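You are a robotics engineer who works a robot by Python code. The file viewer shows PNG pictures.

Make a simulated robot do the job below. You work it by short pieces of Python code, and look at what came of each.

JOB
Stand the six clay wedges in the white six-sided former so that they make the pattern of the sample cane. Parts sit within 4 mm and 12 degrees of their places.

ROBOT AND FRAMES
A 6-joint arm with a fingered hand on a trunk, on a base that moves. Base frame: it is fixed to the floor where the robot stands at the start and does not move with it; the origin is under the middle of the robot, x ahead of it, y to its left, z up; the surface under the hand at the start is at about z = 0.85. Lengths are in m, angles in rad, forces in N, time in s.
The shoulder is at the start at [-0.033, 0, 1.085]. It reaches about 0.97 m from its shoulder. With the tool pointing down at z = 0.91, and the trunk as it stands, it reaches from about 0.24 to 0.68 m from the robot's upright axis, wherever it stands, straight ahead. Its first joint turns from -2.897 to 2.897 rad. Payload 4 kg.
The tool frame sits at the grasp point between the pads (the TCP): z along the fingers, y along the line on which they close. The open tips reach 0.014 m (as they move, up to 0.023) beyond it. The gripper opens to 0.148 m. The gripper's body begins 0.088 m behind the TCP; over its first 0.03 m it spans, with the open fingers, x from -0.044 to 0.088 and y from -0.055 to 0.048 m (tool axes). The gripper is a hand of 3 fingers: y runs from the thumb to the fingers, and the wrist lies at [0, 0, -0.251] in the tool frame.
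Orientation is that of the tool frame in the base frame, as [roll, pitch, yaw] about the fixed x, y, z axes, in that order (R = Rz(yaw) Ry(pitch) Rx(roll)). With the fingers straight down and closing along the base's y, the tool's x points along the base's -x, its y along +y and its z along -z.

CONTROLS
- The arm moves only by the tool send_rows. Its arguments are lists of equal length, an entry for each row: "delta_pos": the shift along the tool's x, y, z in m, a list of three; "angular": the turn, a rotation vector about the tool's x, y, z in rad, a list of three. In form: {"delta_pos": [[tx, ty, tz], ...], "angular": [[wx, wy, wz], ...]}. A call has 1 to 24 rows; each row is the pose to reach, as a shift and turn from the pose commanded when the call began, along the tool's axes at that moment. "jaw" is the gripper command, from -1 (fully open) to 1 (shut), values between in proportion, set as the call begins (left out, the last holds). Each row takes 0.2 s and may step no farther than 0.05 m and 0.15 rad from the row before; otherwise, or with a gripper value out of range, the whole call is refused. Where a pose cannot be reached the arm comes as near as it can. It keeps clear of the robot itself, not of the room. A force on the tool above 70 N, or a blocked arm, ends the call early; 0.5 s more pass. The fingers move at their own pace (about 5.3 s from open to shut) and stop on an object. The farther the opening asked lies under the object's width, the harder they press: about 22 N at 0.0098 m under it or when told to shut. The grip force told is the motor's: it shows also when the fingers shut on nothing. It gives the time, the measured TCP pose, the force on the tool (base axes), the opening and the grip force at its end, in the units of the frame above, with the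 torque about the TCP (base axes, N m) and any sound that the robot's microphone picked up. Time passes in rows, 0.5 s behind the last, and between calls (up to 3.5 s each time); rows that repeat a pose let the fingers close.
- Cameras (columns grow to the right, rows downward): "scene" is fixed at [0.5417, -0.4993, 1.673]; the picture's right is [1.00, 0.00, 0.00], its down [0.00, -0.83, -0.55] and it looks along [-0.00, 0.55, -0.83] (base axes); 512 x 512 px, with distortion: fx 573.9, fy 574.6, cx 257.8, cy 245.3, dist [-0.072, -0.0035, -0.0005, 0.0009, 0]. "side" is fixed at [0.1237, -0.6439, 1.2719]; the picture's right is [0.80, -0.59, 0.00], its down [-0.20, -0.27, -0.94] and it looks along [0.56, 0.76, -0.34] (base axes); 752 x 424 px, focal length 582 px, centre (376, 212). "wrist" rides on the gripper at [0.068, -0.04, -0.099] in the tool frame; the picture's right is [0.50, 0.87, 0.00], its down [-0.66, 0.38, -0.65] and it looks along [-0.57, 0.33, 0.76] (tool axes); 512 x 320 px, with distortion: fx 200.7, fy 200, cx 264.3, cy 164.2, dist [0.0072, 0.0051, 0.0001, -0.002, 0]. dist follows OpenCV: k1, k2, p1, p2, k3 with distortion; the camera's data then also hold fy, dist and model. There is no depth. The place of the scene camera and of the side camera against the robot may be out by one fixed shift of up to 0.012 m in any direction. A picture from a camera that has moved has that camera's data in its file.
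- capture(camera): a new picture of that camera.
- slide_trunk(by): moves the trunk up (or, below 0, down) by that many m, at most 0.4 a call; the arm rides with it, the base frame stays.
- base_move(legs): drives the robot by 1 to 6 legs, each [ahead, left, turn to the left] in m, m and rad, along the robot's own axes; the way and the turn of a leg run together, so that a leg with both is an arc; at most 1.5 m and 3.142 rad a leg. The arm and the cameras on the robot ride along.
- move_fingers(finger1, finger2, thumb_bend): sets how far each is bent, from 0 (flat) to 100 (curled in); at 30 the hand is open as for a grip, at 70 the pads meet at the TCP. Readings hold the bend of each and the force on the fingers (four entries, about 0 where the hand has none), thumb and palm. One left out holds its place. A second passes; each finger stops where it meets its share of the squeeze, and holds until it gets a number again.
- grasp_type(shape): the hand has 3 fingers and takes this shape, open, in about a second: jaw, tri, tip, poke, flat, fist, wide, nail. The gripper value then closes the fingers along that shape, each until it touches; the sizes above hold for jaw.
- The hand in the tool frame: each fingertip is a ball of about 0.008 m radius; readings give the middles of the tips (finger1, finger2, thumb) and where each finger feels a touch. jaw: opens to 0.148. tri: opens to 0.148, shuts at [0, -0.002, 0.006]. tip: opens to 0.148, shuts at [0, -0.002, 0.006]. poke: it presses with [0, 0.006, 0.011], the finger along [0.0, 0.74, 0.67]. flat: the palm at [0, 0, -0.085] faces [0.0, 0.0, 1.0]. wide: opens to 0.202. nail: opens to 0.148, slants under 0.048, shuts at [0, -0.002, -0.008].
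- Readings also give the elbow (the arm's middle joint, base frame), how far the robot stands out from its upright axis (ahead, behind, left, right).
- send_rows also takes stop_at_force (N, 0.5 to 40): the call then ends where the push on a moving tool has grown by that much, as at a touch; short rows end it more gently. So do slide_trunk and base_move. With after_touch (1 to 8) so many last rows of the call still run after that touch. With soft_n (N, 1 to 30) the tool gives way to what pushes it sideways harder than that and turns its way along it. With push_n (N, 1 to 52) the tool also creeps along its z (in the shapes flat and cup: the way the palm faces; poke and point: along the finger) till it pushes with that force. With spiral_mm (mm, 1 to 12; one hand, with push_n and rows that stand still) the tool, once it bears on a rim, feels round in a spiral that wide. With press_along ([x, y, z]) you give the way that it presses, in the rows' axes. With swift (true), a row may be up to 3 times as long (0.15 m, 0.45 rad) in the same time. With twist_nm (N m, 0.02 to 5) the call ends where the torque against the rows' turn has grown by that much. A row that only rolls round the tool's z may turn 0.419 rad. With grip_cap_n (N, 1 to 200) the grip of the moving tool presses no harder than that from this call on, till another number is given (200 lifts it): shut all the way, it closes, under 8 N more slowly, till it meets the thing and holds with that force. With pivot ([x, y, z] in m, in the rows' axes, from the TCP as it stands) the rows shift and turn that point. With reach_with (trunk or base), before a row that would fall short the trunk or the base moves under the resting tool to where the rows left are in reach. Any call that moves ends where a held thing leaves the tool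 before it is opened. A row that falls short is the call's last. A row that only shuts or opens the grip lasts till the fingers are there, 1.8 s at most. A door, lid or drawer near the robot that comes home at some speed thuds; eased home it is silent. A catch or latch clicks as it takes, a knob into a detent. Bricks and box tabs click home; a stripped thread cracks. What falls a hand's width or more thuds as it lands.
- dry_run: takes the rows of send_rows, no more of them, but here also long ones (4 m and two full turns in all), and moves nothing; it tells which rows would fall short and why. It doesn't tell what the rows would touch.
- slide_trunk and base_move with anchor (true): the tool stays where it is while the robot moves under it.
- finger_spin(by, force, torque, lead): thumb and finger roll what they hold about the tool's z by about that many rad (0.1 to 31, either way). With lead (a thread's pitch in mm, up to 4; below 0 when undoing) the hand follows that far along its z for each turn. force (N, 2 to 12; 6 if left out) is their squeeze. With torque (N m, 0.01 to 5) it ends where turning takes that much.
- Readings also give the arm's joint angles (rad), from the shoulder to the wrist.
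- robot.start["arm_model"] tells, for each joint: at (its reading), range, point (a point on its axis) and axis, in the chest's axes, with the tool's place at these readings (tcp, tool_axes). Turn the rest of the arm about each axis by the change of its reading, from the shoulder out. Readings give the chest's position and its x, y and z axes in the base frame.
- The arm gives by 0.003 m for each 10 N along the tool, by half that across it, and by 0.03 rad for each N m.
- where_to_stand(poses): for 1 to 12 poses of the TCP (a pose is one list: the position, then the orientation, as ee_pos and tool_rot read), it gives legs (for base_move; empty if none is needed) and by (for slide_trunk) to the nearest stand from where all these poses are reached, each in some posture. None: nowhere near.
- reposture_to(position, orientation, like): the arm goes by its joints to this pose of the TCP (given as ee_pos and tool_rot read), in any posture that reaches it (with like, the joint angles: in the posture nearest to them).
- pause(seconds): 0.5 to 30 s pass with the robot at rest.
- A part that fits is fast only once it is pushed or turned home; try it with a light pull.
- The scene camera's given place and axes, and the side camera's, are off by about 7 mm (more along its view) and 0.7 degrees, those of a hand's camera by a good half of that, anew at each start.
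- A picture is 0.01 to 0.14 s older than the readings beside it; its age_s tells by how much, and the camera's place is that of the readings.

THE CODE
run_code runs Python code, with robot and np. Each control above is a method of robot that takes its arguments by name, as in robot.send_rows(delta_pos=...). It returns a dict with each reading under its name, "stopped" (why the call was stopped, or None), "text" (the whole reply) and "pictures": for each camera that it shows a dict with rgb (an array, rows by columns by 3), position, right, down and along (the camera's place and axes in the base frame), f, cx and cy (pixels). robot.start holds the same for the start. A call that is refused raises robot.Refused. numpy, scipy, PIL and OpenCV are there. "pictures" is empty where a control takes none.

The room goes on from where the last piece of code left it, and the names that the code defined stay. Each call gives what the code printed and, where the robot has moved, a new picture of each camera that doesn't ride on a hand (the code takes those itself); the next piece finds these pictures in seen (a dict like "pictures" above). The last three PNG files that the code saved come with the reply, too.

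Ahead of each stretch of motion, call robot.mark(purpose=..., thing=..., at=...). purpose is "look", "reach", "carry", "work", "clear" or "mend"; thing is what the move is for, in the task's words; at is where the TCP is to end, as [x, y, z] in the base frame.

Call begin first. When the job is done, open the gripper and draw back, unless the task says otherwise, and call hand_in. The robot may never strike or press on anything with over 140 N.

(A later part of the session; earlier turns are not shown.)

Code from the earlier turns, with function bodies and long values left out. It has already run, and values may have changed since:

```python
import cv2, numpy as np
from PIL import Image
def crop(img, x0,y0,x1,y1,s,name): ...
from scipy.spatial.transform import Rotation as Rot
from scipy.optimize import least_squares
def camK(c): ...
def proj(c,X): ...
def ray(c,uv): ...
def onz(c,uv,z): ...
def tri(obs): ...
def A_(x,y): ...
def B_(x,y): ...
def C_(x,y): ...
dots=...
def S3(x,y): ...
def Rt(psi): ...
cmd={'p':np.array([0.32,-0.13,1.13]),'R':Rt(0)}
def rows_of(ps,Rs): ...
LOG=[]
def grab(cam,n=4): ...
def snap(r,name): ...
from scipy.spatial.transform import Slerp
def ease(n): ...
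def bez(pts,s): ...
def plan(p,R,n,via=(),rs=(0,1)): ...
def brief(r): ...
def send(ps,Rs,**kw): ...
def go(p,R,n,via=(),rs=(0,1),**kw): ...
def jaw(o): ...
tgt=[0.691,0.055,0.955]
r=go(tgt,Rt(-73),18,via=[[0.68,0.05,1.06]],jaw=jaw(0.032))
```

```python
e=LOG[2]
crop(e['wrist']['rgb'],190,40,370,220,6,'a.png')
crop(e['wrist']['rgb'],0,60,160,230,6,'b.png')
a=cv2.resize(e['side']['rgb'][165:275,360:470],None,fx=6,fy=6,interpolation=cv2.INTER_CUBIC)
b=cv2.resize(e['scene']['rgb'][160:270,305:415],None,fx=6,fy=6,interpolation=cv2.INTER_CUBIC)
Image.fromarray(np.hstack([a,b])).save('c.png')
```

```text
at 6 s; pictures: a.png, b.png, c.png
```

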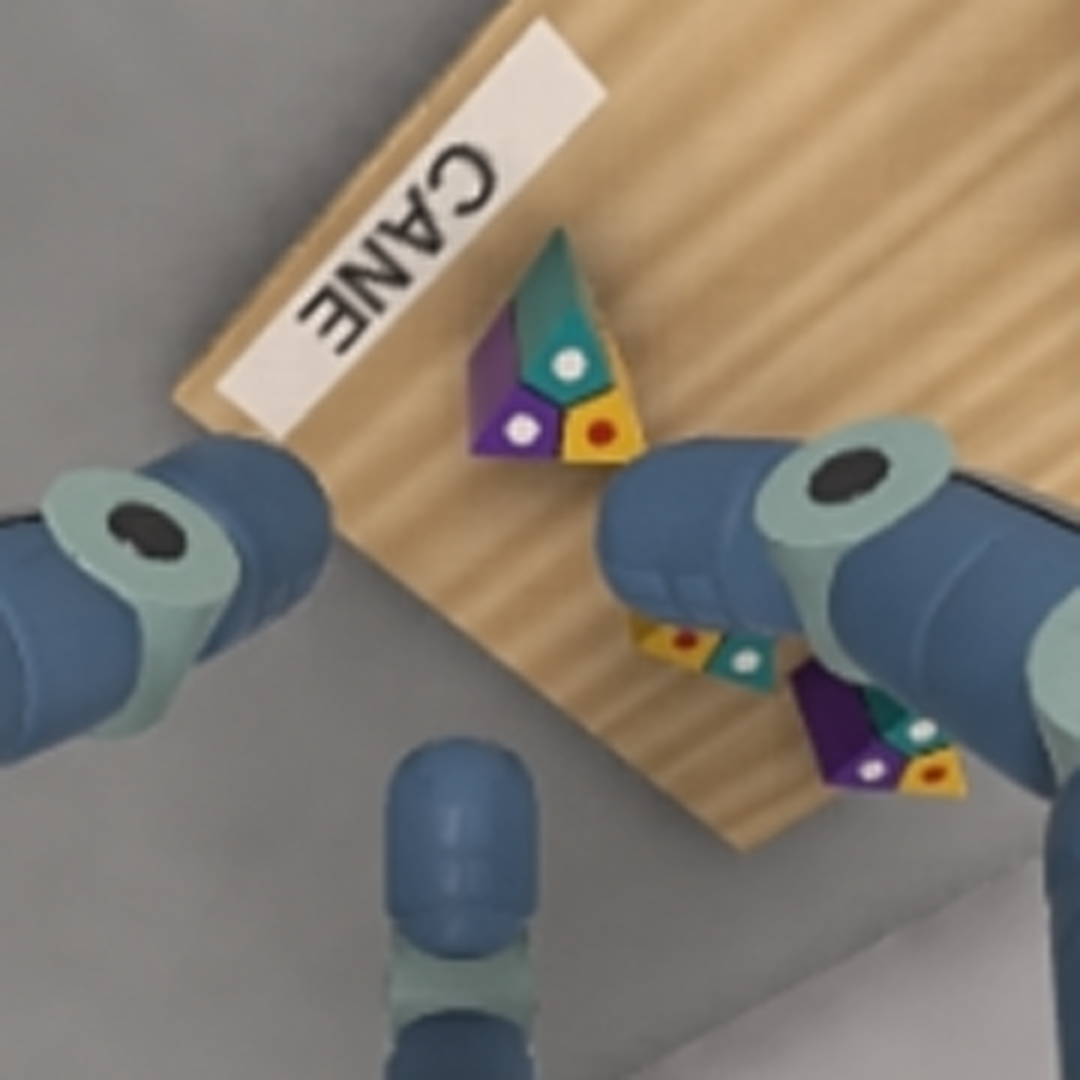

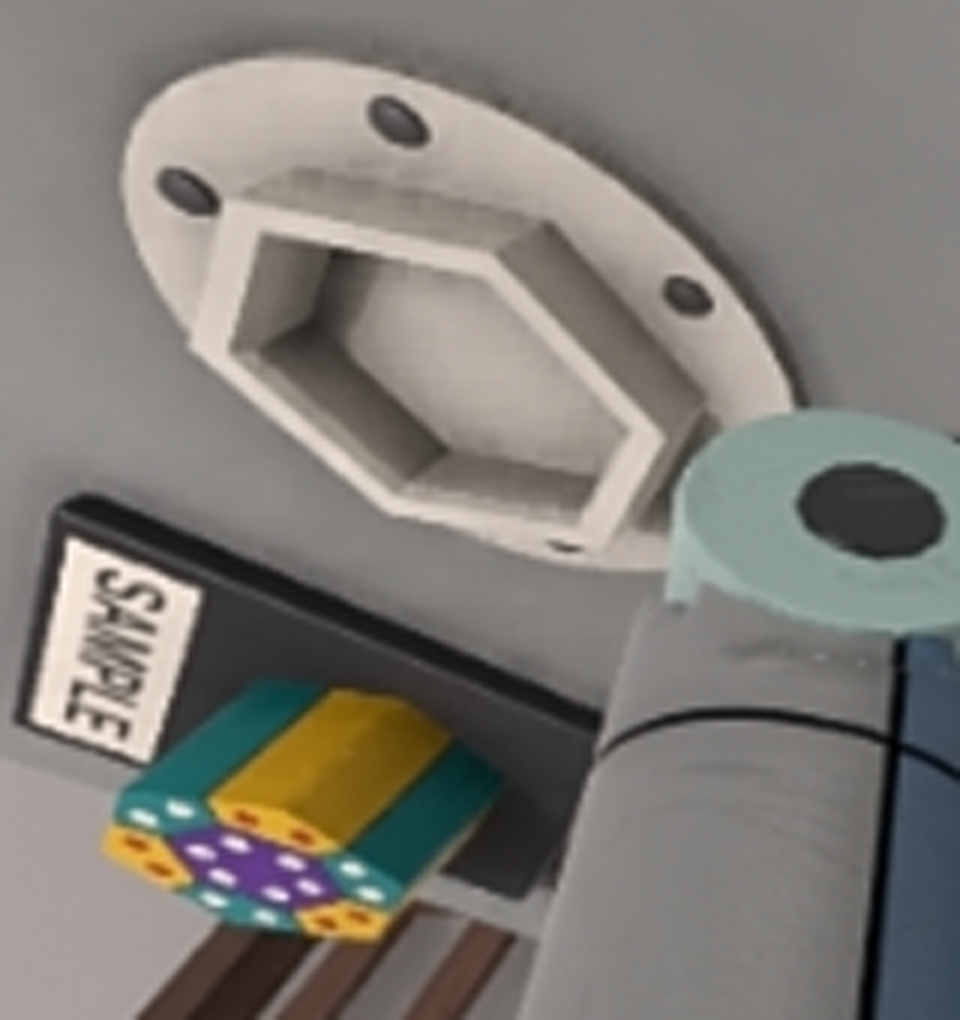

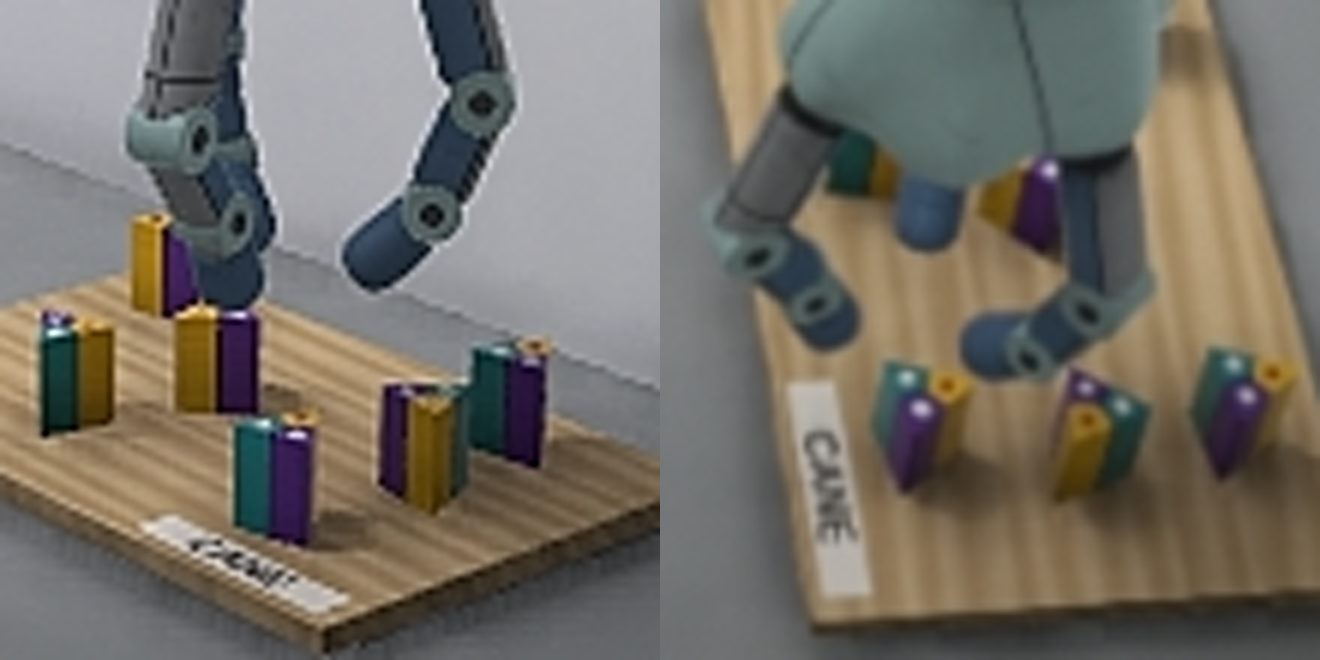

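```python
def cr(x0,y0,s): return lambda x,y: np.array([x0+(x+.5)/s-.5,y0+(y+.5)/s-.5])
def orth(M):
    u,_,vt=np.linalg.svd(M); return u@vt
def toolcam(e):
    w=e['wrist']; return e['R'].T@(w['position']-e['p']), np.array([w['right'],w['down'],w['along']])@e['R']
WP0=np.array([0.0685,-0.04,-0.100]); WR0=orth(np.mean([toolcam(e)[1] for e in LOG],0))
PAR={};PRI={}
def addp(n,v,s=None):
    PAR[n]=np.atleast_1d(np.array(v,float)).copy()
    if s is not None: PRI[n]=(PAR[n].copy(),np.broadcast_to(np.array(s,float),PAR[n].shape).copy())
d2r=np.pi/180
addp('scene',np.zeros(6),[.009]*3+[.7*d2r]*3); addp('side',np.zeros(6),[.009]*3+[.7*d2r]*3); addp('wrist',np.zeros(6),[.003]*3+[.4*d2r]*3)
addp('kw',np.zeros(3),[0.004,0.7,0.7]); addp('ksc',[0],[0.004]); addp('ksd',[0],[0.004])
def addview(i): addp('t%d'%i,np.zeros(6),[.0003]*3+[.003]*3)
for i in range(3): addview(i)
addp('zb',0.868,.02);addp('H',0.035,.01);addp('Rw',0.0145,.01);addp('rd',0.0065,.01);addp('hd',0.0003,.0003)
TYP=dict(A=-1,B=-1,C=-1,D=1,E=1,F=1)
for k,v in dict(A=(.691,.058,257),B=(.7385,.053,115.5),C=(.782,.063,252),D=(.686,.159,83.7),E=(.732,.143,288),F=(.771,.217,260.7)).items(): addp(k,[v[0],v[1],v[2]*d2r],[.05,.05,1])
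addp('fo',[.574,-.125,4*d2r],[.05,.05,1]);addp('zp',.858,.02);addp('hr',.013,.01);addp('Ri',.028,.01);addp('Ro',.033,.01);addp('Rb',.04,.01);addp('hb',.001,.001);addp('dRi',0,.002)
addp('sa',[.595,-.255,4*d2r,.893],[.05,.05,1,.03]);addp('rs',.0148,.003)
addp('bo',[.73,.12,4*d2r,.078,.12],[.05,.05,1,.03,.03])
def rv(v): return cv2.Rodrigues(np.array(v,float))[0]
def toolpose(p,i):
    t=p['t%d'%i]; return LOG[i]['p']+t[:3], rv(t[3:])@LOG[i]['R']
def getcam(p,cam,i):
    if cam=='wrist':
        tp,tR=toolpose(p,i); c=dict(LOG[i]['wrist']); q=p['wrist']
        pos=tp+tR@(WP0+q[:3]); R=rv(q[3:])@WR0@tR.T
        k=p['kw']; c['f']*=1+k[0]; c['fy']*=1+k[0]; c['cx']+=k[1]; c['cy']+=k[2]
    else:
        c=dict(LOG[i][cam]); q=p[cam]; pos=c['position']+q[:3]; R=rv(q[3:])@orth(np.array([c['right'],c['down'],c['along']]))
        k=p['ksc' if cam=='scene' else 'ksd'][0]; c['fy']=c.get('fy',c['f'])*(1+k); c['f']*=1+k
    c['position']=pos;c['right'],c['down'],c['along']=R
    return c
def pol(r,a,z=0.): return np.array([r*np.cos(a),r*np.sin(a),z])
FA={'f1':30*d2r,'f2':150*d2r,'th':270*d2r}
def wang(k,c): return {'p':0,'t':TYP[k]*120*d2r,'y':-TYP[k]*120*d2r}[c]
def point(p,f,i,cpos):
    t=f[0]
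    if t in('dot','top','bot'):
        w=p[f[1]];a=w[2]+wang(f[1],f[2]);z=p['zb'][0]+(0 if t=='bot' else p['H'][0])+(p['hd'][0] if t=='dot' else 0)
        return np.array([w[0],w[1],z])+pol(p['rd'][0] if t=='dot' else p['Rw'][0],a)
    if t in('bolt','ri','ro','fi','fo'):
        w=p['fo'];a=w[2]+f[1]*d2r;z=p['zp'][0]+{'bolt':p['hb'][0],'ri':p['hr'][0],'ro':p['hr'][0]}.get(t,0)
        r={'bolt':p['Rb'][0],'ri':p['Ri'][0],'fi':p['Ri'][0]+p['dRi'][0]}.get(t,p['Ro'][0])
        return np.array([w[0],w[1],z])+pol(r,a)
    if t=='sd':
        w=p['sa'];a=w[2]+f[1]*d2r
        return np.array([w[0],w[1],w[3]])+pol(p['rs'][0],a)+pol(p['rd'][0],a+f[2]*d2r)
    if t=='bo':
        w=p['bo'];return np.array([w[0],w[1],p['zb'][0]])+pol(f[1]*w[3],w[2])+pol(f[2]*w[4],w[2]+np.pi/2)
    if t=='disc':
        tp,tR=toolpose(p,i);q=p[f[2]];a=FA[f[1]];lat=pol(1,a+np.pi/2);s=np.sign((tR.T@(cpos-tp))@lat)
        return tp+tR@(pol(q[0],a,q[1])+s*q[2]*lat)
    if t=='tip':
        tp,tR=toolpose(p,i);return tp+tR@pol(f[2],FA[f[1]],0.006)
OBS={}
def ob(cam,i,f,uv,s=0.4): OBS.setdefault((cam,i),{})[f]=(np.array(uv,float),s)
for k,v in dots.items():
    for c,q in zip('pty',v): ob('scene',0,('dot',k,c),A_(*q),.2)
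for a,q in {180:(162,275),240:(268,420),300:(459,407),0:(533,250),60:(426,112),120:(243,124)}.items(): ob('scene',0,('bolt',a),B_(*q),.5)
for a,q in {210:(220,320),270:(365,385),150:(212,178),90:(338,100),30:(477,160),330:(497,298)}.items(): ob('scene',0,('ro',a),B_(*q),.6)
for a,q in {0:(515,796),60:(488,759),120:(442,763),180:(424,802),240:(451,839),300:(497,835)}.items(): ob('scene',0,('sd',a,180),B_(*q),.2)
for a,q in {(180,60):(378,833),(240,-60):(404,871),(0,-60):(567,820),(300,60):(549,860),(60,60):(482,704),(120,-60):(437,708)}.items(): ob('scene',0,('sd',*a),B_(*q),.2)
for a,q in {(-1,-1):(162,1030),(1,-1):(905,982),(-1,1):(15,155),(1,1):(668,118)}.items(): ob('scene',0,('bo',*a),A_(*q),.6)
for f,q in {('bo',-1,-1):(472,428),('bo',1,-1):(795,302),('bo',-1,1):(25,212),('dot','A','y'):(452,247),('dot','C','y'):(645,188),('dot','F','y'):(330,83),('dot','A','p'):(447,262),
 ('sd',180,60):(903,803),('sd',240,-60):(941,810),('sd',0,-60):(1002,747),('sd',300,60):(1018,767),('sd',60,60):(883,724),('sd',120,-60):(858,737),
 ('bolt',180):(392,734),('bolt',240):(545,764),('bolt',300):(656,709),('bolt',120):(362,654),('ro',210):(470,702),('ro',270):(603,692),('ro',150):(382,650),('ro',90):(425,588),('fo',210):(470,745),('fo',270):(602,735),
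 ('bot','A','p'):(458,356),('bot','D','t'):(236,264),('bot','B','y'):(562,328),('bot','C','p'):(651,290)}.items(): ob('side',0,f,C_(*q),.3 if f[0] in('sd','bolt','dot') else .6)
wa=cr(190,40,6);wb=cr(0,60,6);w2=cr(0,0,2)
for f,q in {('dot','A','t'):(569,364),('dot','A','p'):(522,428),('dot','A','y'):(601,432),('top','A','p'):(470,457),('bot','A','t'):(562,225),('dot','B','t'):(746,661),('dot','B','y'):(685,640),('dot','C','p'):(872,769),('dot','C','y'):(933,774),('dot','C','t'):(922,729),('top','C','y'):(968,797),('top','B','t'):(774,694),('bo',-1,-1):(172,400),('bo',1,-1):(743,853)}.items(): ob('wrist',2,f,wa(*q),.2 if f[0]=='dot' else .5)
for f,q in {('dot','E','y'):(815,135),('dot','E','t'):(835,152),('dot','E','p'):(801,167),('dot','D','y'):(818,21),('top','E','t'):(856,151),('top','E','p'):(783,185),('bot','E','p'):(750,156),('bot','E','y'):(773,95),('top','D','y'):(808,54),('bot','F','p'):(963,91)}.items(): ob('wrist',2,f,w2(*q),.5)
for f,q in {('bolt',120):(399,121),('bolt',180):(188,191),('bolt',60):(688,296),('ro',150):(226,200),('ro',90):(494,254),('ro',30):(664,438),('ro',210):(190,347),('ro',270):(385,513),('ri',150):(261,231),('ri',90):(483,276),('ri',30):(627,431),('ri',210):(231,352),('ri',270):(394,491),('ri',330):(579,527),('fi',270):(446,452),('fi',210):(315,322),('fo',90):(549,222),('fo',30):(703,403),('sd',120,-60):(246,820),('sd',60,60):(302,837),('sd',180,60):(137,845),('sd',240,-60):(160,869),('sd',0,-60):(358,916),('sd',300,60):(326,923)}.items(): ob('wrist',2,f,wb(*q),.5)
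for f,q in {('bo',-1,-1):(477,304),('bo',1,-1):(434,385),('bo',-1,1):(649,371),('bolt',180):(411,141),('bolt',240):(364,144),('bolt',120):(444,181),('bolt',300):(354,186),('bolt',60):(430,218)}.items(): ob('wrist',1,f,w2(*q),.6)
for f,q in {('bo',-1,-1):(493,392),('bo',1,-1):(455,447),('bo',-1,1):(634,439),('bolt',180):(445,292),('bolt',240):(409,291),('bolt',120):(468,315),('bolt',300):(399,318)}.items(): ob('wrist',0,f,w2(*q),.6)
addp('o1',[.07,-.04,.009],[.03,.03,.002]);addp('o2',[.08,-.012,.009],[.03,.03,.002]);addp('m1',[.05,-.035,.009],[.03,.03,.002]);addp('m2',[.038,-.008,.009],[.03,.03,.002])
for f,q in {('disc','th','o1'):(179,280),('disc','th','o2'):(211,165),('disc','f1','o1'):(903,282),('disc','f1','o2'):(857,168)}.items(): ob('wrist',0,f,w2(*q),.6)
for f,q in {('disc','th','m1'):(290,290),('disc','f1','m1'):(777,293)}.items(): ob('wrist',2,f,w2(*q),.5)
for f,q in {('disc','th','m2'):(147,532),('disc','f1','m2'):(848,476)}.items(): ob('wrist',2,f,wa(*q),.4)
for f,q in {('disc','f1','o1'):(437,323),('disc','f1','o2'):(412,430),('disc','th','o1'):(736,351),('disc','th','o2'):(767,474),('disc','f2','o1'):(819,285),('disc','f2','o2'):(841,374)}.items(): ob('side',0,f,S3(*q),.6)
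s2=cr(360,165,6);c2=cr(305-110,160,6)
for f,q in {('disc','f2','m1'):(482,102),('disc','f2','m2'):(432,215),('disc','th','m1'):(198,139),('disc','th','m2'):(237,221)}.items(): ob('side',2,f,s2(*q),.3)
for f,q in {('disc','f2','m1'):(1090,314),('disc','f2','m2'):(1028,357),('disc','th','m1'):(757,257),('disc','th','m2'):(815,304)}.items(): ob('scene',2,f,c2(*q),.3)
EXTRA=[]
def resid_view(p,key):
    c=getcam(p,*key);o=OBS[key]
    X=np.array([point(p,f,key[1],c['position']) for f in o])
    return proj(c,X)-np.array([v[0] for v in o.values()]),np.array([v[1] for v in o.values()])
def solve(names=None,keys=None,verbose=True):
    names=list(PAR) if names is None else names; keys=list(OBS) if keys is None else keys
    sz=np.cumsum([0]+[len(PAR[n]) for n in names]); sc_=np.concatenate([np.minimum(PRI[n][1],0.01) for n in names]); x0=np.concatenate([PAR[n] for n in names])
    def un(x):
        p=dict(PAR);x=x0+x*sc_
        for j,n in enumerate(names): p[n]=x[sz[j]:sz[j+1]]
        return p
    def fun(x):
        p=un(x);out=[]
        for key in keys:
            d,s=resid_view(p,key);z=(d/s[:,None]).ravel();out.append(np.sign(z)*np.sqrt(4*np.log1p(z*z/4)) if ROB else z)
        for n in names: out.append((p[n]-PRI[n][0])/PRI[n][1])
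        for g in EXTRA: out.append(np.atleast_1d(g(p)))
        return np.concatenate(out)
    s=least_squares(fun,np.zeros(len(x0)),method='lm',diff_step=None,max_nfev=30*len(x0))
    PAR.update(un(s.x));sd_=np.sqrt(np.diag(np.linalg.inv(s.jac.T@s.jac)))*sc_
    if verbose:
        print('cost',s.cost,len(s.fun))
        for j,n in enumerate(names): print(n,PAR[n],'+-',sd_[sz[j]:sz[j+1]])
def report(th=2.5,keys=None):
    for key in (keys or OBS):
        d,s=resid_view(PAR,key);print(key,'rms',np.sqrt((d**2).mean()).round(2),[(f,x.round(1)) for f,x,ss in zip(OBS[key],d,s) if np.abs(x).max()>th*ss])
ROB=False;solve(verbose=False);ROB=True;solve();report()
```

```text
cost 96.61436536410346 412
scene [-0.0023 -0.0025  0.0048 -0.0034 -0.0105 -0.0129] +- [0.0023 0.0031 0.004  0.0028 0.0025 0.0022]
side [-0.0071  0.0031 -0.0012  0.0047  0.0018  0.0008] +- [0.0014 0.0028 0.0029 0.0015 0.0019 0.0021]
wrist [-0.0043  0.002   0.0006  0.0064  0.0026  0.0033] +- [0.0003 0.0003 0.0026 0.003  0.0023 0.0014]
kw [ 0.0004 -0.1803  0.0634] +- [0.0027 0.4392 0.5364]
ksc [-0.0011] +- [0.0036]
ksd [-0.0002] +- [0.0035]
t0 [ 0.0001 -0.0001  0.0001  0.0004 -0.0017 -0.0007] +- [0.0003 0.0003 0.0003 0.0022 0.002  0.0022]
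t1 [-0.      0.     -0.      0.0004  0.0008  0.0006] +- [0.0003 0.0003 0.0003 0.0022 0.0021 0.0023]
t2 [-0.      0.     -0.0001  0.0012 -0.0001 -0.0012] +- [0.0003 0.0003 0.0003 0.0021 0.0021 0.0021]
zb [0.8613] +- [0.0028]
H [0.0324] +- [0.0004]
Rw [0.0149] +- [0.0002]
rd [0.0066] +- [0.]
hd [-0.] +- [0.0002]
A [0.7019 0.0651 4.45  ] +- [0.0004 0.0004 0.0122]
B [0.7505 0.0597 2.0225] +- [0.0005 0.0004 0.0187]
C [0.795  0.0686 4.3974] +- [0.0006 0.0005 0.0167]
D [0.6992 0.1682 1.446 ] +- [0.0005 0.0007 0.0238]
E [0.7456 0.1513 5.0101] +- [0.0005 0.0006 0.0124]
F [0.786  0.2262 4.5295] +- [0.0007 0.0009 0.0272]
fo [ 0.5798 -0.1147  0.0563] +- [0.0005 0.0006 0.0034]
zp [0.8569] +- [0.0028]
hr [0.0131] +- [0.0004]
Ri [0.0297] +- [0.0002]
Ro [0.0351] +- [0.0002]
Rb [0.042] +- [0.0002]
hb [-0.0002] +- [0.0004]
dRi [-0.0024] +- [0.0006]
sa [ 0.5981 -0.2486  0.0594  0.8918] +- [0.0007 0.0009 0.0048 0.0027]
rs [0.0156] +- [0.0001]
bo [0.741  0.1376 0.0604 0.0796 0.1242] +- [0.0006 0.0008 0.0032 0.0004 0.0006]
o1 [ 0.0667 -0.0506  0.009 ] +- [0.0004 0.0027 0.0004]
o2 [ 0.0782 -0.0182  0.0082] +- [0.0004 0.0027 0.0004]
m1 [ 0.0531 -0.0432  0.0085] +- [0.0002 0.0027 0.0004]
m2 [ 0.0403 -0.0181  0.012 ] +- [0.0002 0.0027 0.0004]
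('scene', 0) rms 0.17 []
('side', 0) rms 0.31 []
('wrist', 2) rms 1.54 [(('disc', 'th', 'm2'), array([-12. ,  -9.7]))]
('wrist', 1) rms 0.2 []
('wrist', 0) rms 1.34 [(('disc', 'th', 'o1'), array([-6. , -0.2]))]
('side', 2) rms 1.18 [(('disc', 'f2', 'm2'), array([ 0. , -3.3]))]
('scene', 2) rms 1.15 [(('disc', 'th', 'm2'), array([-2.5,  2. ]))]
at 6 s; pictures: none, as the robot has not moved
```

```python
for n in ('o1','o2','m1','m2'):
    v=PAR[n].copy();v[2]=0.009; addp(n+'t',v,[.03,.03,.001]); addp(n,v,[.03,.03,.001])
for key in OBS:
    for f in list(OBS[key]):
        if f[0]=='disc' and f[1]=='th' and not f[2].endswith('t'): OBS[key][(f[0],f[1],f[2]+'t')]=OBS[key].pop(f)
for f,q in {'th':(250,521),'f1':(680,527),'f2':(462,806)}.items(): ob('wrist',2,('tip',f,0.024),wa(*q),.9)
ob('side',2,('tip','f2',0.024),s2(373,261),.5);ob('side',2,('tip','th',0.024),s2(230,283),.7)
ob('scene',2,('tip','f2',0.024),c2(990,346),.6);ob('scene',2,('tip','th',0.024),c2(828,320),.6);ob('scene',2,('tip','f1',0.024),c2(927,221),.6)
for f,q in {'f1':(413,493),'th':(806,546),'f2':(835,431)}.items(): ob('side',0,('tip',f,0.082),S3(*q),1)
ob('wrist',0,('tip','f2',0.082),w2(532,440),1)
ROB=False;solve(verbose=False);ROB=True;solve();report()
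def overlay(cam,i,box,s,segs=(),pts=(),circ=(),name='a.png',save=True):
    c=getcam(PAR,cam,i);x0,y0,x1,y1=box
    im=cv2.resize(LOG[i][cam]['rgb'][y0:y1,x0:x1],None,fx=s,fy=s,interpolation=cv2.INTER_CUBIC).copy()
    T=lambda X:np.round(((proj(c,X)-[x0,y0]+.5)*s-.5)*8).astype(int)
    for a,b in segs:
        u=T([a,b]);cv2.line(im,tuple(map(int,u[0])),tuple(map(int,u[1])),(0,255,0),1,cv2.LINE_AA,3)
    for a in pts: cv2.circle(im,tuple(map(int,T(a)[0])),16,(255,0,0),-1,cv2.LINE_AA,3)
    for a,rr in circ:
        d=a-c['position'];d/=np.linalg.norm(d);u=np.cross(d,[0,0,1]);u/=np.linalg.norm(u);v=np.cross(d,u)
        cv2.polylines(im,[T([a+rr*(u*np.cos(t)+v*np.sin(t)) for t in np.linspace(0,2*np.pi,40)]).astype(np.int32)],True,(255,0,0),1,cv2.LINE_AA,3)
    if save: Image.fromarray(im).save(name)
    return im
def wsegs(k):
    g=lambda t,c:point(PAR,(t,k,c),0,None)
    return [(g(t,a),g(t,b)) for t in('top','bot') for a,b in('pt','ty','yp')]+[(g('top',a),g('bot',a)) for a in 'pty']
tips=[(point(PAR,('tip',f,.024),2,None),.008) for f in FA]
S=sum([wsegs(k) for k in 'ABCDEF'],[])
overlay('wrist',2,(190,40,370,220),6,S,circ=tips)
Image.fromarray(np.hstack([overlay('side',2,(360,165,470,275),6,S,circ=tips,save=False),overlay('scene',2,(305,160,415,270),6,S,circ=tips,save=False)])).save('b.png')
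```

```text
cost 59.09997425851414 448
scene [-0.0012 -0.0012  0.0007 -0.0039 -0.0095 -0.0133] +- [0.0022 0.003  0.0033 0.0028 0.0025 0.0022]
side [-0.0066  0.0051 -0.004   0.0041  0.0012  0.0017] +- [0.0015 0.0027 0.0013 0.0014 0.0019 0.0022]
wrist [-0.0046  0.0011  0.0025  0.0074  0.001   0.0022] +- [0.0003 0.0004 0.0006 0.0029 0.0025 0.0024]
kw [ 0.0021 -0.2739 -0.0848] +- [0.0027 0.4643 0.5365]
ksc [-0.0004] +- [0.0036]
ksd [0.0005] +- [0.0035]
t0 [ 0.0001 -0.0001  0.0001  0.0003 -0.0016 -0.0009] +- [0.0003 0.0003 0.0003 0.0023 0.0019 0.0021]
t1 [-0.      0.     -0.      0.0002  0.0011  0.0004] +- [0.0003 0.0003 0.0003 0.0022 0.0021 0.0023]
t2 [-0.0001  0.     -0.      0.0005  0.0005 -0.0017] +- [0.0003 0.0003 0.0003 0.0021 0.0023 0.0021]
zb [0.8605] +- [0.0007]
H [0.0322] +- [0.0004]
Rw [0.0148] +- [0.0002]
rd [0.0066] +- [0.]
hd [-0.] +- [0.0002]
A [0.7013 0.0647 4.4497] +- [0.0004 0.0004 0.0123]
B [0.7497 0.0593 2.0213] +- [0.0005 0.0004 0.0187]
C [0.794  0.0681 4.3972] +- [0.0006 0.0005 0.0167]
D [0.6986 0.1673 1.4428] +- [0.0006 0.0006 0.0239]
E [0.7448 0.1504 5.0104] +- [0.0006 0.0006 0.0124]
F [0.785  0.225  4.5323] +- [0.0008 0.0009 0.0271]
fo [ 0.5798 -0.1142  0.056 ] +- [0.0005 0.0006 0.0035]
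zp [0.8558] +- [0.0007]
hr [0.0131] +- [0.0004]
Ri [0.0295] +- [0.0002]
Ro [0.035] +- [0.0002]
Rb [0.0419] +- [0.0002]
hb [-0.0003] +- [0.0004]
dRi [-0.0025] +- [0.0006]
sa [ 0.598  -0.2476  0.0594  0.8904] +- [0.0007 0.0008 0.0049 0.0008]
rs [0.0155] +- [0.0001]
bo [0.7403 0.1371 0.06   0.0792 0.1238] +- [0.0007 0.0008 0.0034 0.0004 0.0006]
o1 [ 0.0664 -0.0484  0.009 ] +- [0.0005 0.0006 0.0006]
o2 [ 0.0776 -0.0163  0.0084] +- [0.0005 0.0006 0.0005]
m1 [ 0.0523 -0.0415  0.0089] +- [0.0003 0.0007 0.0006]
m2 [ 0.0399 -0.0102  0.0085] +- [0.0003 0.0007 0.0005]
o1t [ 0.0662 -0.0482  0.0089] +- [0.0005 0.0006 0.0004]
o2t [ 0.0786 -0.0165  0.0081] +- [0.0005 0.0006 0.0004]
m1t [ 0.0538 -0.0419  0.0088] +- [0.0004 0.0006 0.0004]
m2t [ 0.0345 -0.0145  0.0084] +- [0.0004 0.0007 0.0004]
('scene', 0) rms 0.16 []
('side', 0) rms 0.41 []
('wrist', 2) rms 0.4 []
('wrist', 1) rms 0.2 []
('wrist', 0) rms 0.4 []
('side', 2) rms 0.37 []
('scene', 2) rms 0.37 []
at 6 s; pictures: a.png, b.png
```

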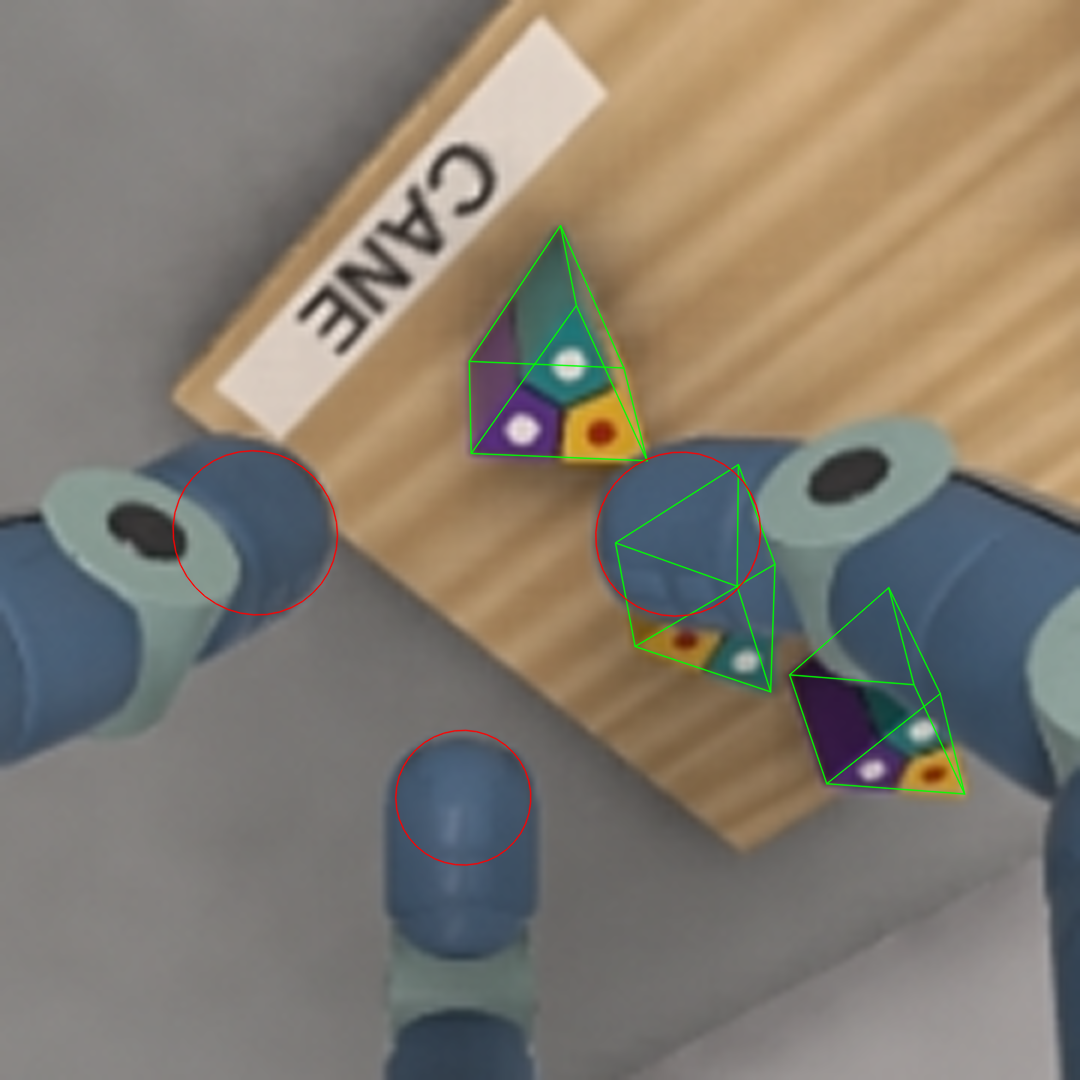

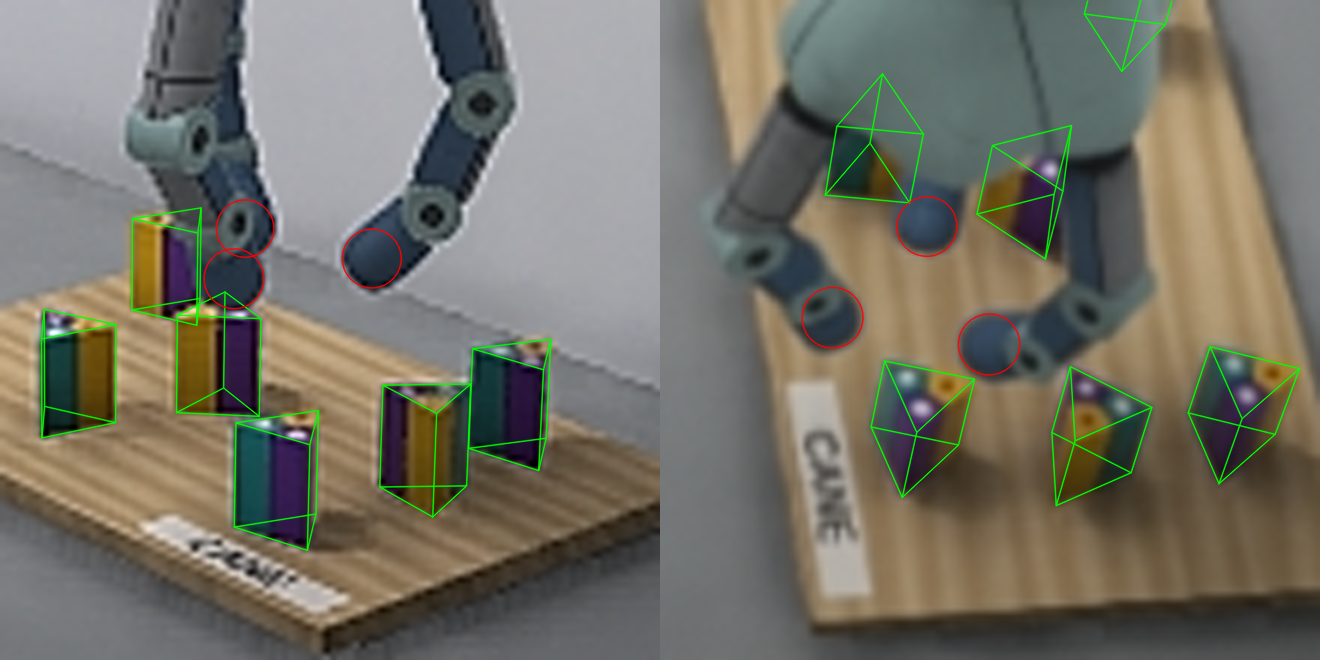

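```python
def gyaw(k,near):
    th=np.degrees(PAR[k][2]); return (th+30-near+60)%120-60+near
tgt=np.array([*PAR['A'][:2],0.8945]);psi=gyaw('A',-73);print(tgt,psi)
robot.mark(purpose='reach',thing='clay wedge',at=tgt.tolist())
r=go(tgt,Rt(psi),7,via=[tgt+[0,0,.045]],rs=(0,.6),jaw=jaw(0.025))
e=snap(r,'atA');addview(3)
tips=[(point(PAR,('tip',f,r['opening']/2+.008),3,None),.008) for f in FA]
overlay('wrist',3,(190,40,370,220),6,S,circ=tips)
Image.fromarray(np.hstack([overlay('side',3,(360,175,470,285),6,S,circ=tips,save=False),overlay('scene',3,(305,160,415,270),6,S,circ=tips,save=False)])).save('b.png')
```

```text
[0.7013 0.0647 0.8945] -75.05196440243287
{'stopped': None, 'time': 7.4, 'ee_pos': [0.7016, 0.0669, 0.895], 'tool_rot': [3.14, 0.0, 1.831], 'contact_force': [0.2, 0.6, 0.2], 'moment': [0.0, -0.02, -0.02], 'opening': 0.0247, 'gripper_force': 0.2, 'bend': [63.0, 63.0, 63.0], 'finger forces': [0.1, 0.0, 0.0, 0.0, 0.1, 0.0], 'fingertips': [[0.0185, 0.0105, 0.0071], [-0.0172, 0.0104, 0.0064], [-0.0001, -0.0216, 0.0061]], 'joint angles': [0.037, 0.641, 0.0, 1.393, 0.005, 0.942, -0.298], 'chest position': [0.0742, 0.0863, 1.0901]}
["joints allow a turn about the tool's z of: [3.316, -2.618]"]
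meas-cmd mm [0.2969 2.2098 0.5   ] deg [ 0.0235 -0.0882 -0.0395]
3 atA cam in tool [ 0.068  -0.0402 -0.0987] [ 0.5016  0.8651  0.0028 -0.6527  0.3805 -0.6553 -0.5679  0.3269  0.7554]
at 7 s; pictures: scene, side, w.png, a.png, b.png
```

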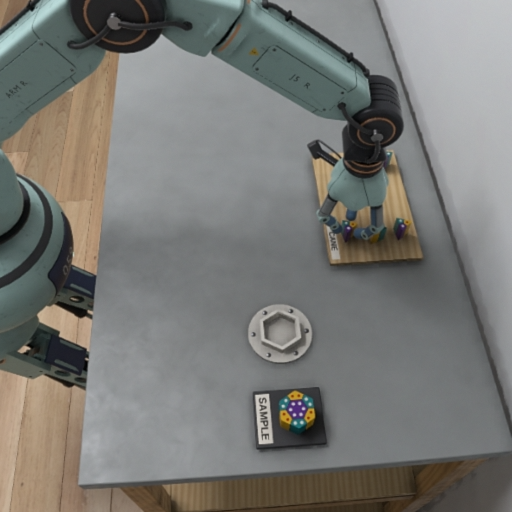

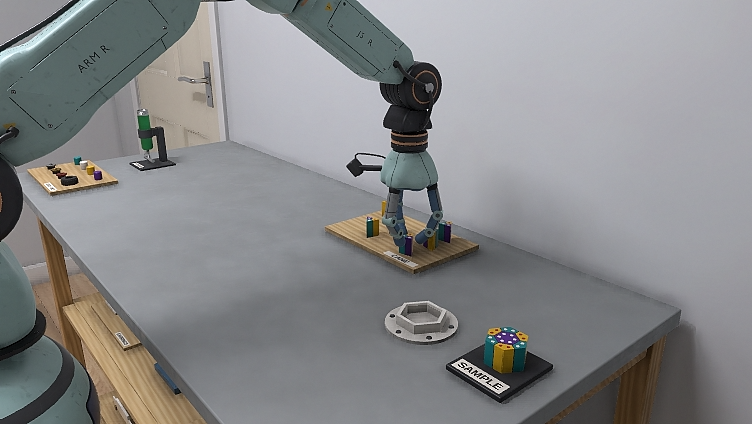

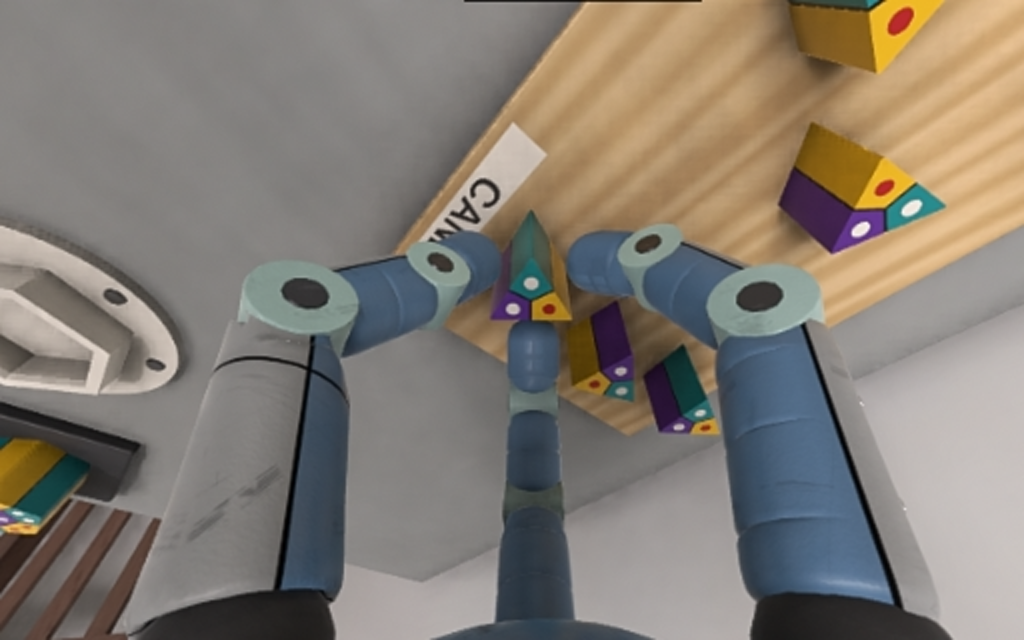

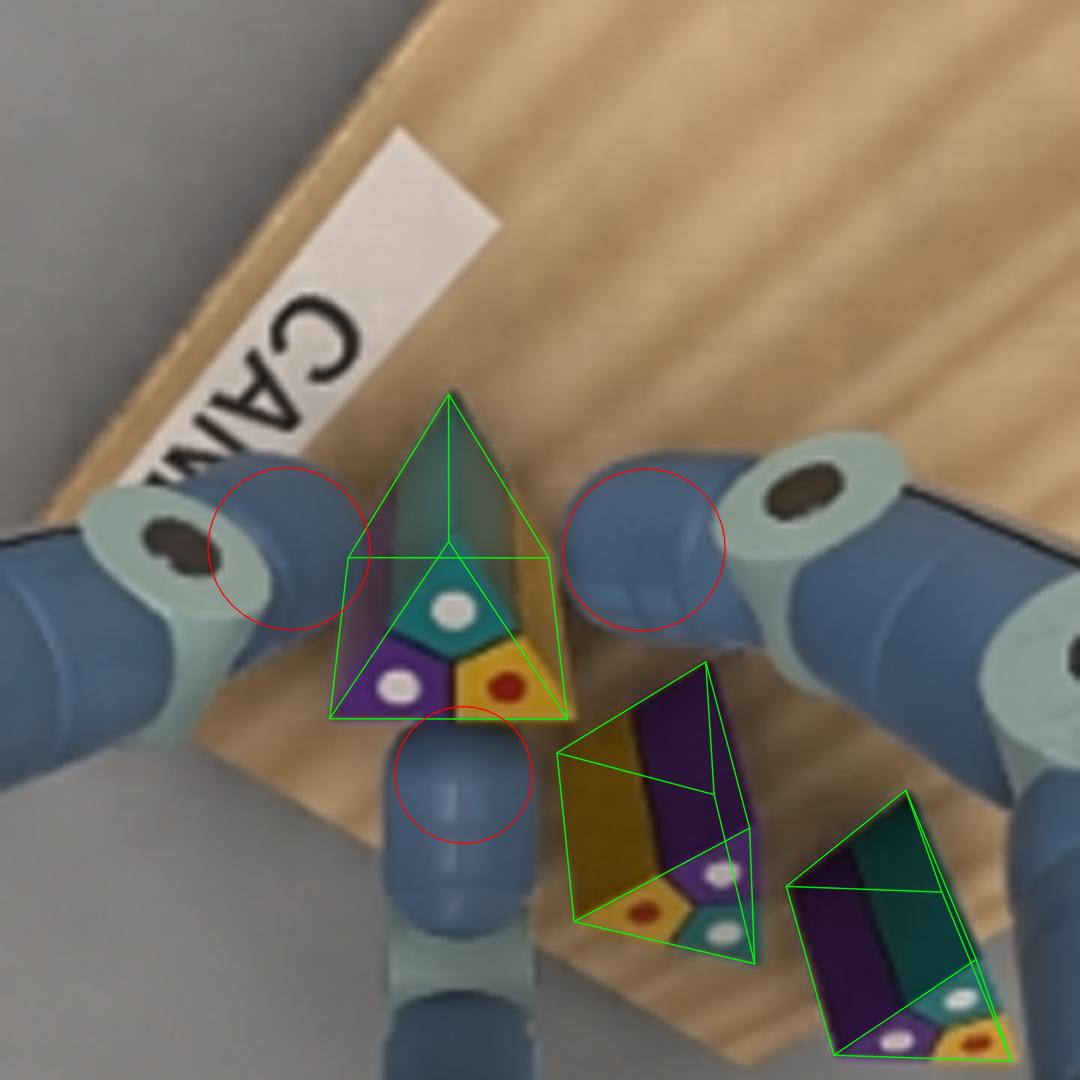

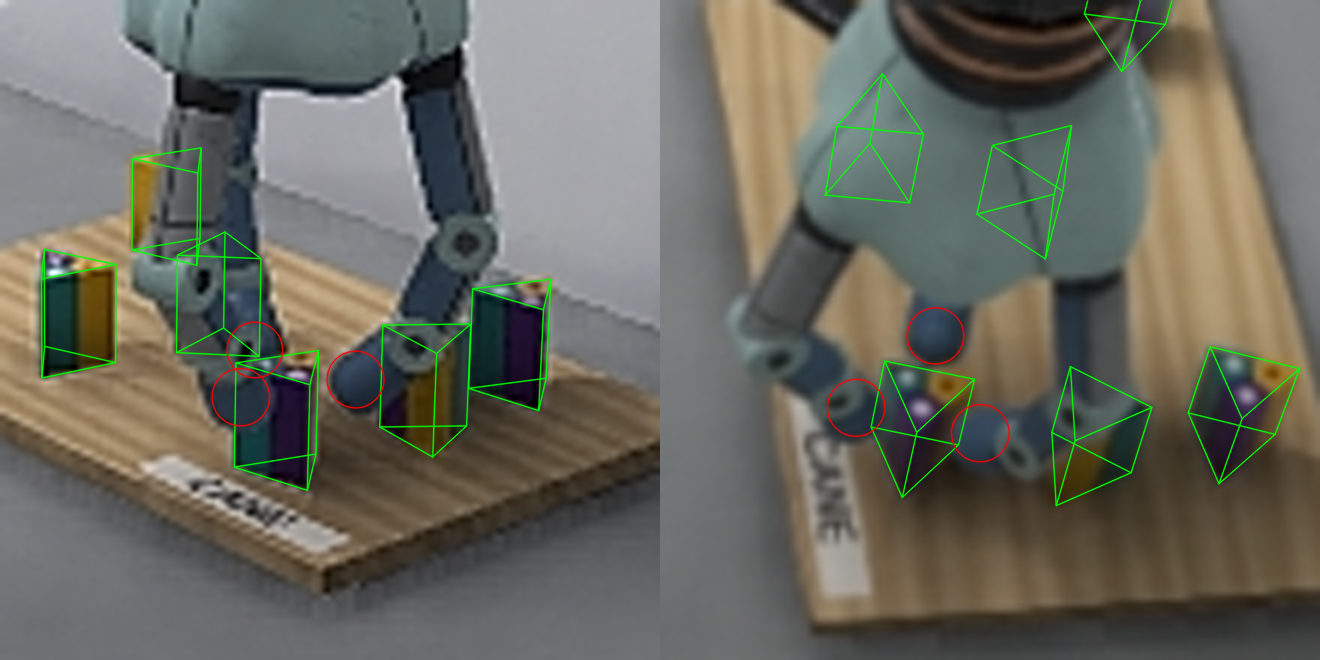

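```python
AM=robot.start['arm_model']
def fk(q):
    p=np.array(AM['tcp']);R=np.array(AM['tool_axes']).T
    for j in reversed(range(7)):
        ax=np.array(AM['axis'][j])
        if not ax.any(): continue
        M=rv(ax/np.linalg.norm(ax)*(q[j]-AM['at'][j]));o=np.array(AM['point'][j]);p=o+M@(p-o);R=M@R
    return p,R
for e in LOG:
    r_=e['r'];C=np.array(r_['chest axes']).T;p,_=fk(r_['joint angles'])
    print(r_['time'],r_['chest position'],Rot.from_matrix(C).as_euler('xyz'),r_['robot x, y, heading'],'fk',np.array(r_['chest position'])+C@p-e['p'], 'age',e['wrist']['age_s'])
w=grab('wrist');print(w['position'],LOG[3]['wrist']['position'],np.abs(w['img']-LOG[3]['wrist']['img']).mean())
def lin(im): return (im/255.)**2.2
def dotfit(cam,i,X,col,rad=0.0022,search=2.5,c=None):
    c=getcam(PAR,cam,i) if c is None else c;im=LOG[i][cam]['img']
    u=proj(c,[X,X+[rad,0,0],X+[0,rad,0]]);J=(u[1:]-u[0]).T;Ji=np.linalg.inv(J);u=u[0]
    h=int(np.abs(J).sum(1).max()*1.8+search+2);x0,y0=int(u[0])-h,int(u[1])-h
    if x0<0 or y0<0 or x0+2*h+1>im.shape[1] or y0+2*h+1>im.shape[0]: return None
    pa=im[y0:y0+2*h+1,x0:x0+2*h+1];yy,xx=np.mgrid[y0:y0+2*h+1,x0:x0+2*h+1]
    g={'p':pa[...,1],'t':pa[...,0],'y':-pa[...,1]}[col]
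    def rho(u): d=np.stack([xx-u[0],yy-u[1]],-1)@Ji.T;return np.linalg.norm(d,axis=-1)
    best=None
    for dx in np.arange(-search,search+.1,.5):
        for dy in np.arange(-search,search+.1,.5):
            q=rho(u+[dx,dy]);a=q<.85;b=(q>1.15)&(q<1.6)
            if not a.any() or not b.any(): continue
            s=g[a].mean()-g[b].mean()-g[b].std()
            if best is None or s>best[0]: best=(s,u+[dx,dy])
    if best is None or best[0]<25: return None
    u=best[1]
    for _ in range(6):
        q=rho(u);ring=(q>1.3)&(q<1.7)
        if not ring.any(): return None
        bg=np.median(g[ring]);fg=g[q<.9].max();wt=np.clip((g-bg)/(fg-bg)-.12,0,.76)*np.clip((1.55-q)*4,0,1)
        u=np.array([(wt*xx).sum(),(wt*yy).sum()])/wt.sum()
    m=np.median(pa[ring],0)
    ok={'p':m[2]>m[1]*1.3 and m[0]>m[1],'t':m[1]>m[0]*1.3,'y':m[0]>m[2]*1.8}[col]
    return u if ok else None
def autodots(cam,i,ks,s=.15,search=2.5):
    out=[]
    for k in ks:
        for col in 'pty':
            f=('dot',k,col);X=point(PAR,f,i,None);u=dotfit(cam,i,X,col,search=search)
            if u is not None: ob(cam,i,f,u,s);out.append((k+col,(u-proj(getcam(PAR,cam,i),X)[0]).round(1).tolist()))
    print(cam,i,out)
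autodots('wrist',2,'ABCDEF');autodots('wrist',3,'ABCDEF');autodots('scene',0,'ABCDEF',search=1)
for f,q in {('bolt',60):(115,297),('bolt',0):(155,364.5),('bot','E','p'):(779,203),('bot','E','y'):(812,122),('top','E','t'):(946,205),('top','E','p'):(833,254),('top','D','y'):(877,74)}.items(): ob('wrist',3,f,w2(*q),.6)
for f,q in {('bot','A','t'):(454,388),('top','A','y'):(576,722),('top','A','p'):(331,720),('bo',1,-1):(747,1068)}.items(): ob('wrist',3,f,wa(*q),.5)
solve();report()
```

```text
0.0 [-0.0624, -0.0005, 1.0901] [0.     0.1627 0.    ] [-0.0001, 0.0021, -0.001] fk [ 0.0003 -0.0017  0.0016] age 0.045
1.9 [0.0735, 0.0851, 1.0907] [0.0002 0.1624 0.0042] [0.1364, 0.0888, -0.001] fk [ 0.0004 -0.0005  0.0009] age 0.044
5.8 [0.074, 0.0854, 1.0907] [-0.      0.1627  0.0042] [0.1367, 0.0889, -0.001] fk [-0.0006  0.0003  0.0013] age 0.044
7.4 [0.0742, 0.0863, 1.0901] [-0.      0.1627  0.0042] [0.1367, 0.0889, -0.001] fk [0.0009 0.0001 0.0005] age 0.029
[0.6451 0.1222 0.9936] [0.6451 0.1222 0.9936] 4.292608
wrist 2 [('Ap', [-0.0, 0.1]), ('At', [0.0, 0.0]), ('Ay', [-0.1, 0.1]), ('Bt', [-0.0, 0.0]), ('By', [0.2, -0.4]), ('Cp', [-0.0, 0.1]), ('Ct', [-0.0, 0.0]), ('Cy', [-0.1, 0.0]), ('Ep', [-0.2, 0.0]), ('Et', [-0.4, 0.0]), ('Ey', [-0.3, 0.0])]
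wrist 3 [('Ap', [0.7, -0.3]), ('At', [0.9, -0.3]), ('Ay', [0.8, -0.2]), ('Bp', [1.0, 0.2]), ('Bt', [0.7, 0.2]), ('By', [0.8, -0.0]), ('Cp', [0.9, 0.4]), ('Ct', [1.0, 0.3]), ('Cy', [0.8, 0.3]), ('Ep', [2.6, -0.5]), ('Et', [2.8, -0.5]), ('Ey', [3.0, -0.7])]
scene 0 [('Ap', [-0.1, -0.1]), ('At', [-0.0, -0.0]), ('Ay', [0.0, -0.0]), ('Bp', [-0.0, -0.1]), ('Bt', [-0.0, -0.1]), ('By', [-0.1, -0.1]), ('Cp', [0.1, -0.0]), ('Ct', [0.3, -0.2]), ('Cy', [0.0, -0.1]), ('Dy', [-0.0, -0.1]), ('Ep', [-0.0, -0.1]), ('Ey', [-0.1, 0.0]), ('Fp', [0.1, -0.0]), ('Ft', [0.1, 0.0]), ('Fy', [-0.0, 0.1])]
cost 73.74129044467179 500
scene [-0.0009 -0.0019 -0.001  -0.0061 -0.0093 -0.013 ] +- [0.0021 0.0029 0.0032 0.0025 0.0023 0.002 ]
side [-0.0064  0.005  -0.0049  0.0026  0.0016  0.001 ] +- [0.0014 0.0025 0.0012 0.0013 0.0017 0.002 ]
wrist [-0.0048  0.001   0.0027  0.0071 -0.0008  0.0021] +- [0.0003 0.0004 0.0005 0.0027 0.0022 0.0021]
kw [ 0.0011 -0.1416 -0.2606] +- [0.0025 0.4327 0.5042]
ksc [-0.0005] +- [0.0036]
ksd [0.0008] +- [0.0034]
t0 [ 0.0001 -0.0001  0.0001  0.0007 -0.0017 -0.0007] +- [0.0003 0.0003 0.0003 0.0023 0.0019 0.0021]
t1 [-0.      0.     -0.      0.0009  0.0007  0.0007] +- [0.0003 0.0003 0.0003 0.0022 0.002  0.0023]
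t2 [-0.0002  0.0004  0.0003  0.0019  0.0009 -0.0022] +- [0.0002 0.0002 0.0002 0.0018 0.002  0.0017]
zb [0.8611] +- [0.0006]
H [0.0322] +- [0.0003]
Rw [0.0148] +- [0.0001]
rd [0.0065] +- [0.]
hd [-0.0002] +- [0.0002]
A [0.7012 0.0652 4.4459] +- [0.0004 0.0003 0.0064]
B [0.7495 0.0598 2.007 ] +- [0.0004 0.0003 0.0095]
C [0.7939 0.0686 4.3962] +- [0.0005 0.0004 0.0094]
D [0.6985 0.1678 1.4235] +- [0.0005 0.0005 0.0225]
E [0.7445 0.1509 5.0105] +- [0.0005 0.0004 0.0051]
F [0.7849 0.2256 4.5284] +- [0.0006 0.0007 0.0227]
fo [ 0.5798 -0.1136  0.0565] +- [0.0005 0.0005 0.0033]
zp [0.8558] +- [0.0007]
hr [0.0131] +- [0.0004]
Ri [0.0295] +- [0.0002]
Ro [0.0349] +- [0.0002]
Rb [0.0418] +- [0.0002]
hb [-0.0002] +- [0.0004]
dRi [-0.0025] +- [0.0006]
sa [ 0.5982 -0.2468  0.0597  0.8902] +- [0.0006 0.0008 0.0048 0.0007]
rs [0.0155] +- [0.0001]
bo [0.7401 0.1378 0.0606 0.0792 0.1237] +- [0.0006 0.0006 0.0031 0.0004 0.0006]
o1 [ 0.0663 -0.0483  0.009 ] +- [0.0004 0.0006 0.0006]
o2 [ 0.0776 -0.0163  0.0085] +- [0.0004 0.0006 0.0005]
m1 [ 0.0523 -0.0414  0.0089] +- [0.0003 0.0007 0.0006]
m2 [ 0.0399 -0.0102  0.0085] +- [0.0003 0.0007 0.0005]
o1t [ 0.0662 -0.048   0.0088] +- [0.0004 0.0005 0.0004]
o2t [ 0.0785 -0.0163  0.008 ] +- [0.0004 0.0006 0.0004]
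m1t [ 0.0537 -0.0419  0.0089] +- [0.0004 0.0006 0.0004]
m2t [ 0.0344 -0.0145  0.0084] +- [0.0003 0.0007 0.0004]
t3 [ 0.0001 -0.0004 -0.0003 -0.0011  0.0004  0.0013] +- [0.0002 0.0002 0.0002 0.0018 0.0019 0.0018]
('scene', 0) rms 0.16 []
('side', 0) rms 0.41 []
('wrist', 2) rms 0.4 []
('wrist', 1) rms 0.21 []
('wrist', 0) rms 0.41 []
('side', 2) rms 0.37 []
('scene', 2) rms 0.37 []
('wrist', 3) rms 0.31 []
at 7 s; pictures: none, as the robot has not moved
```

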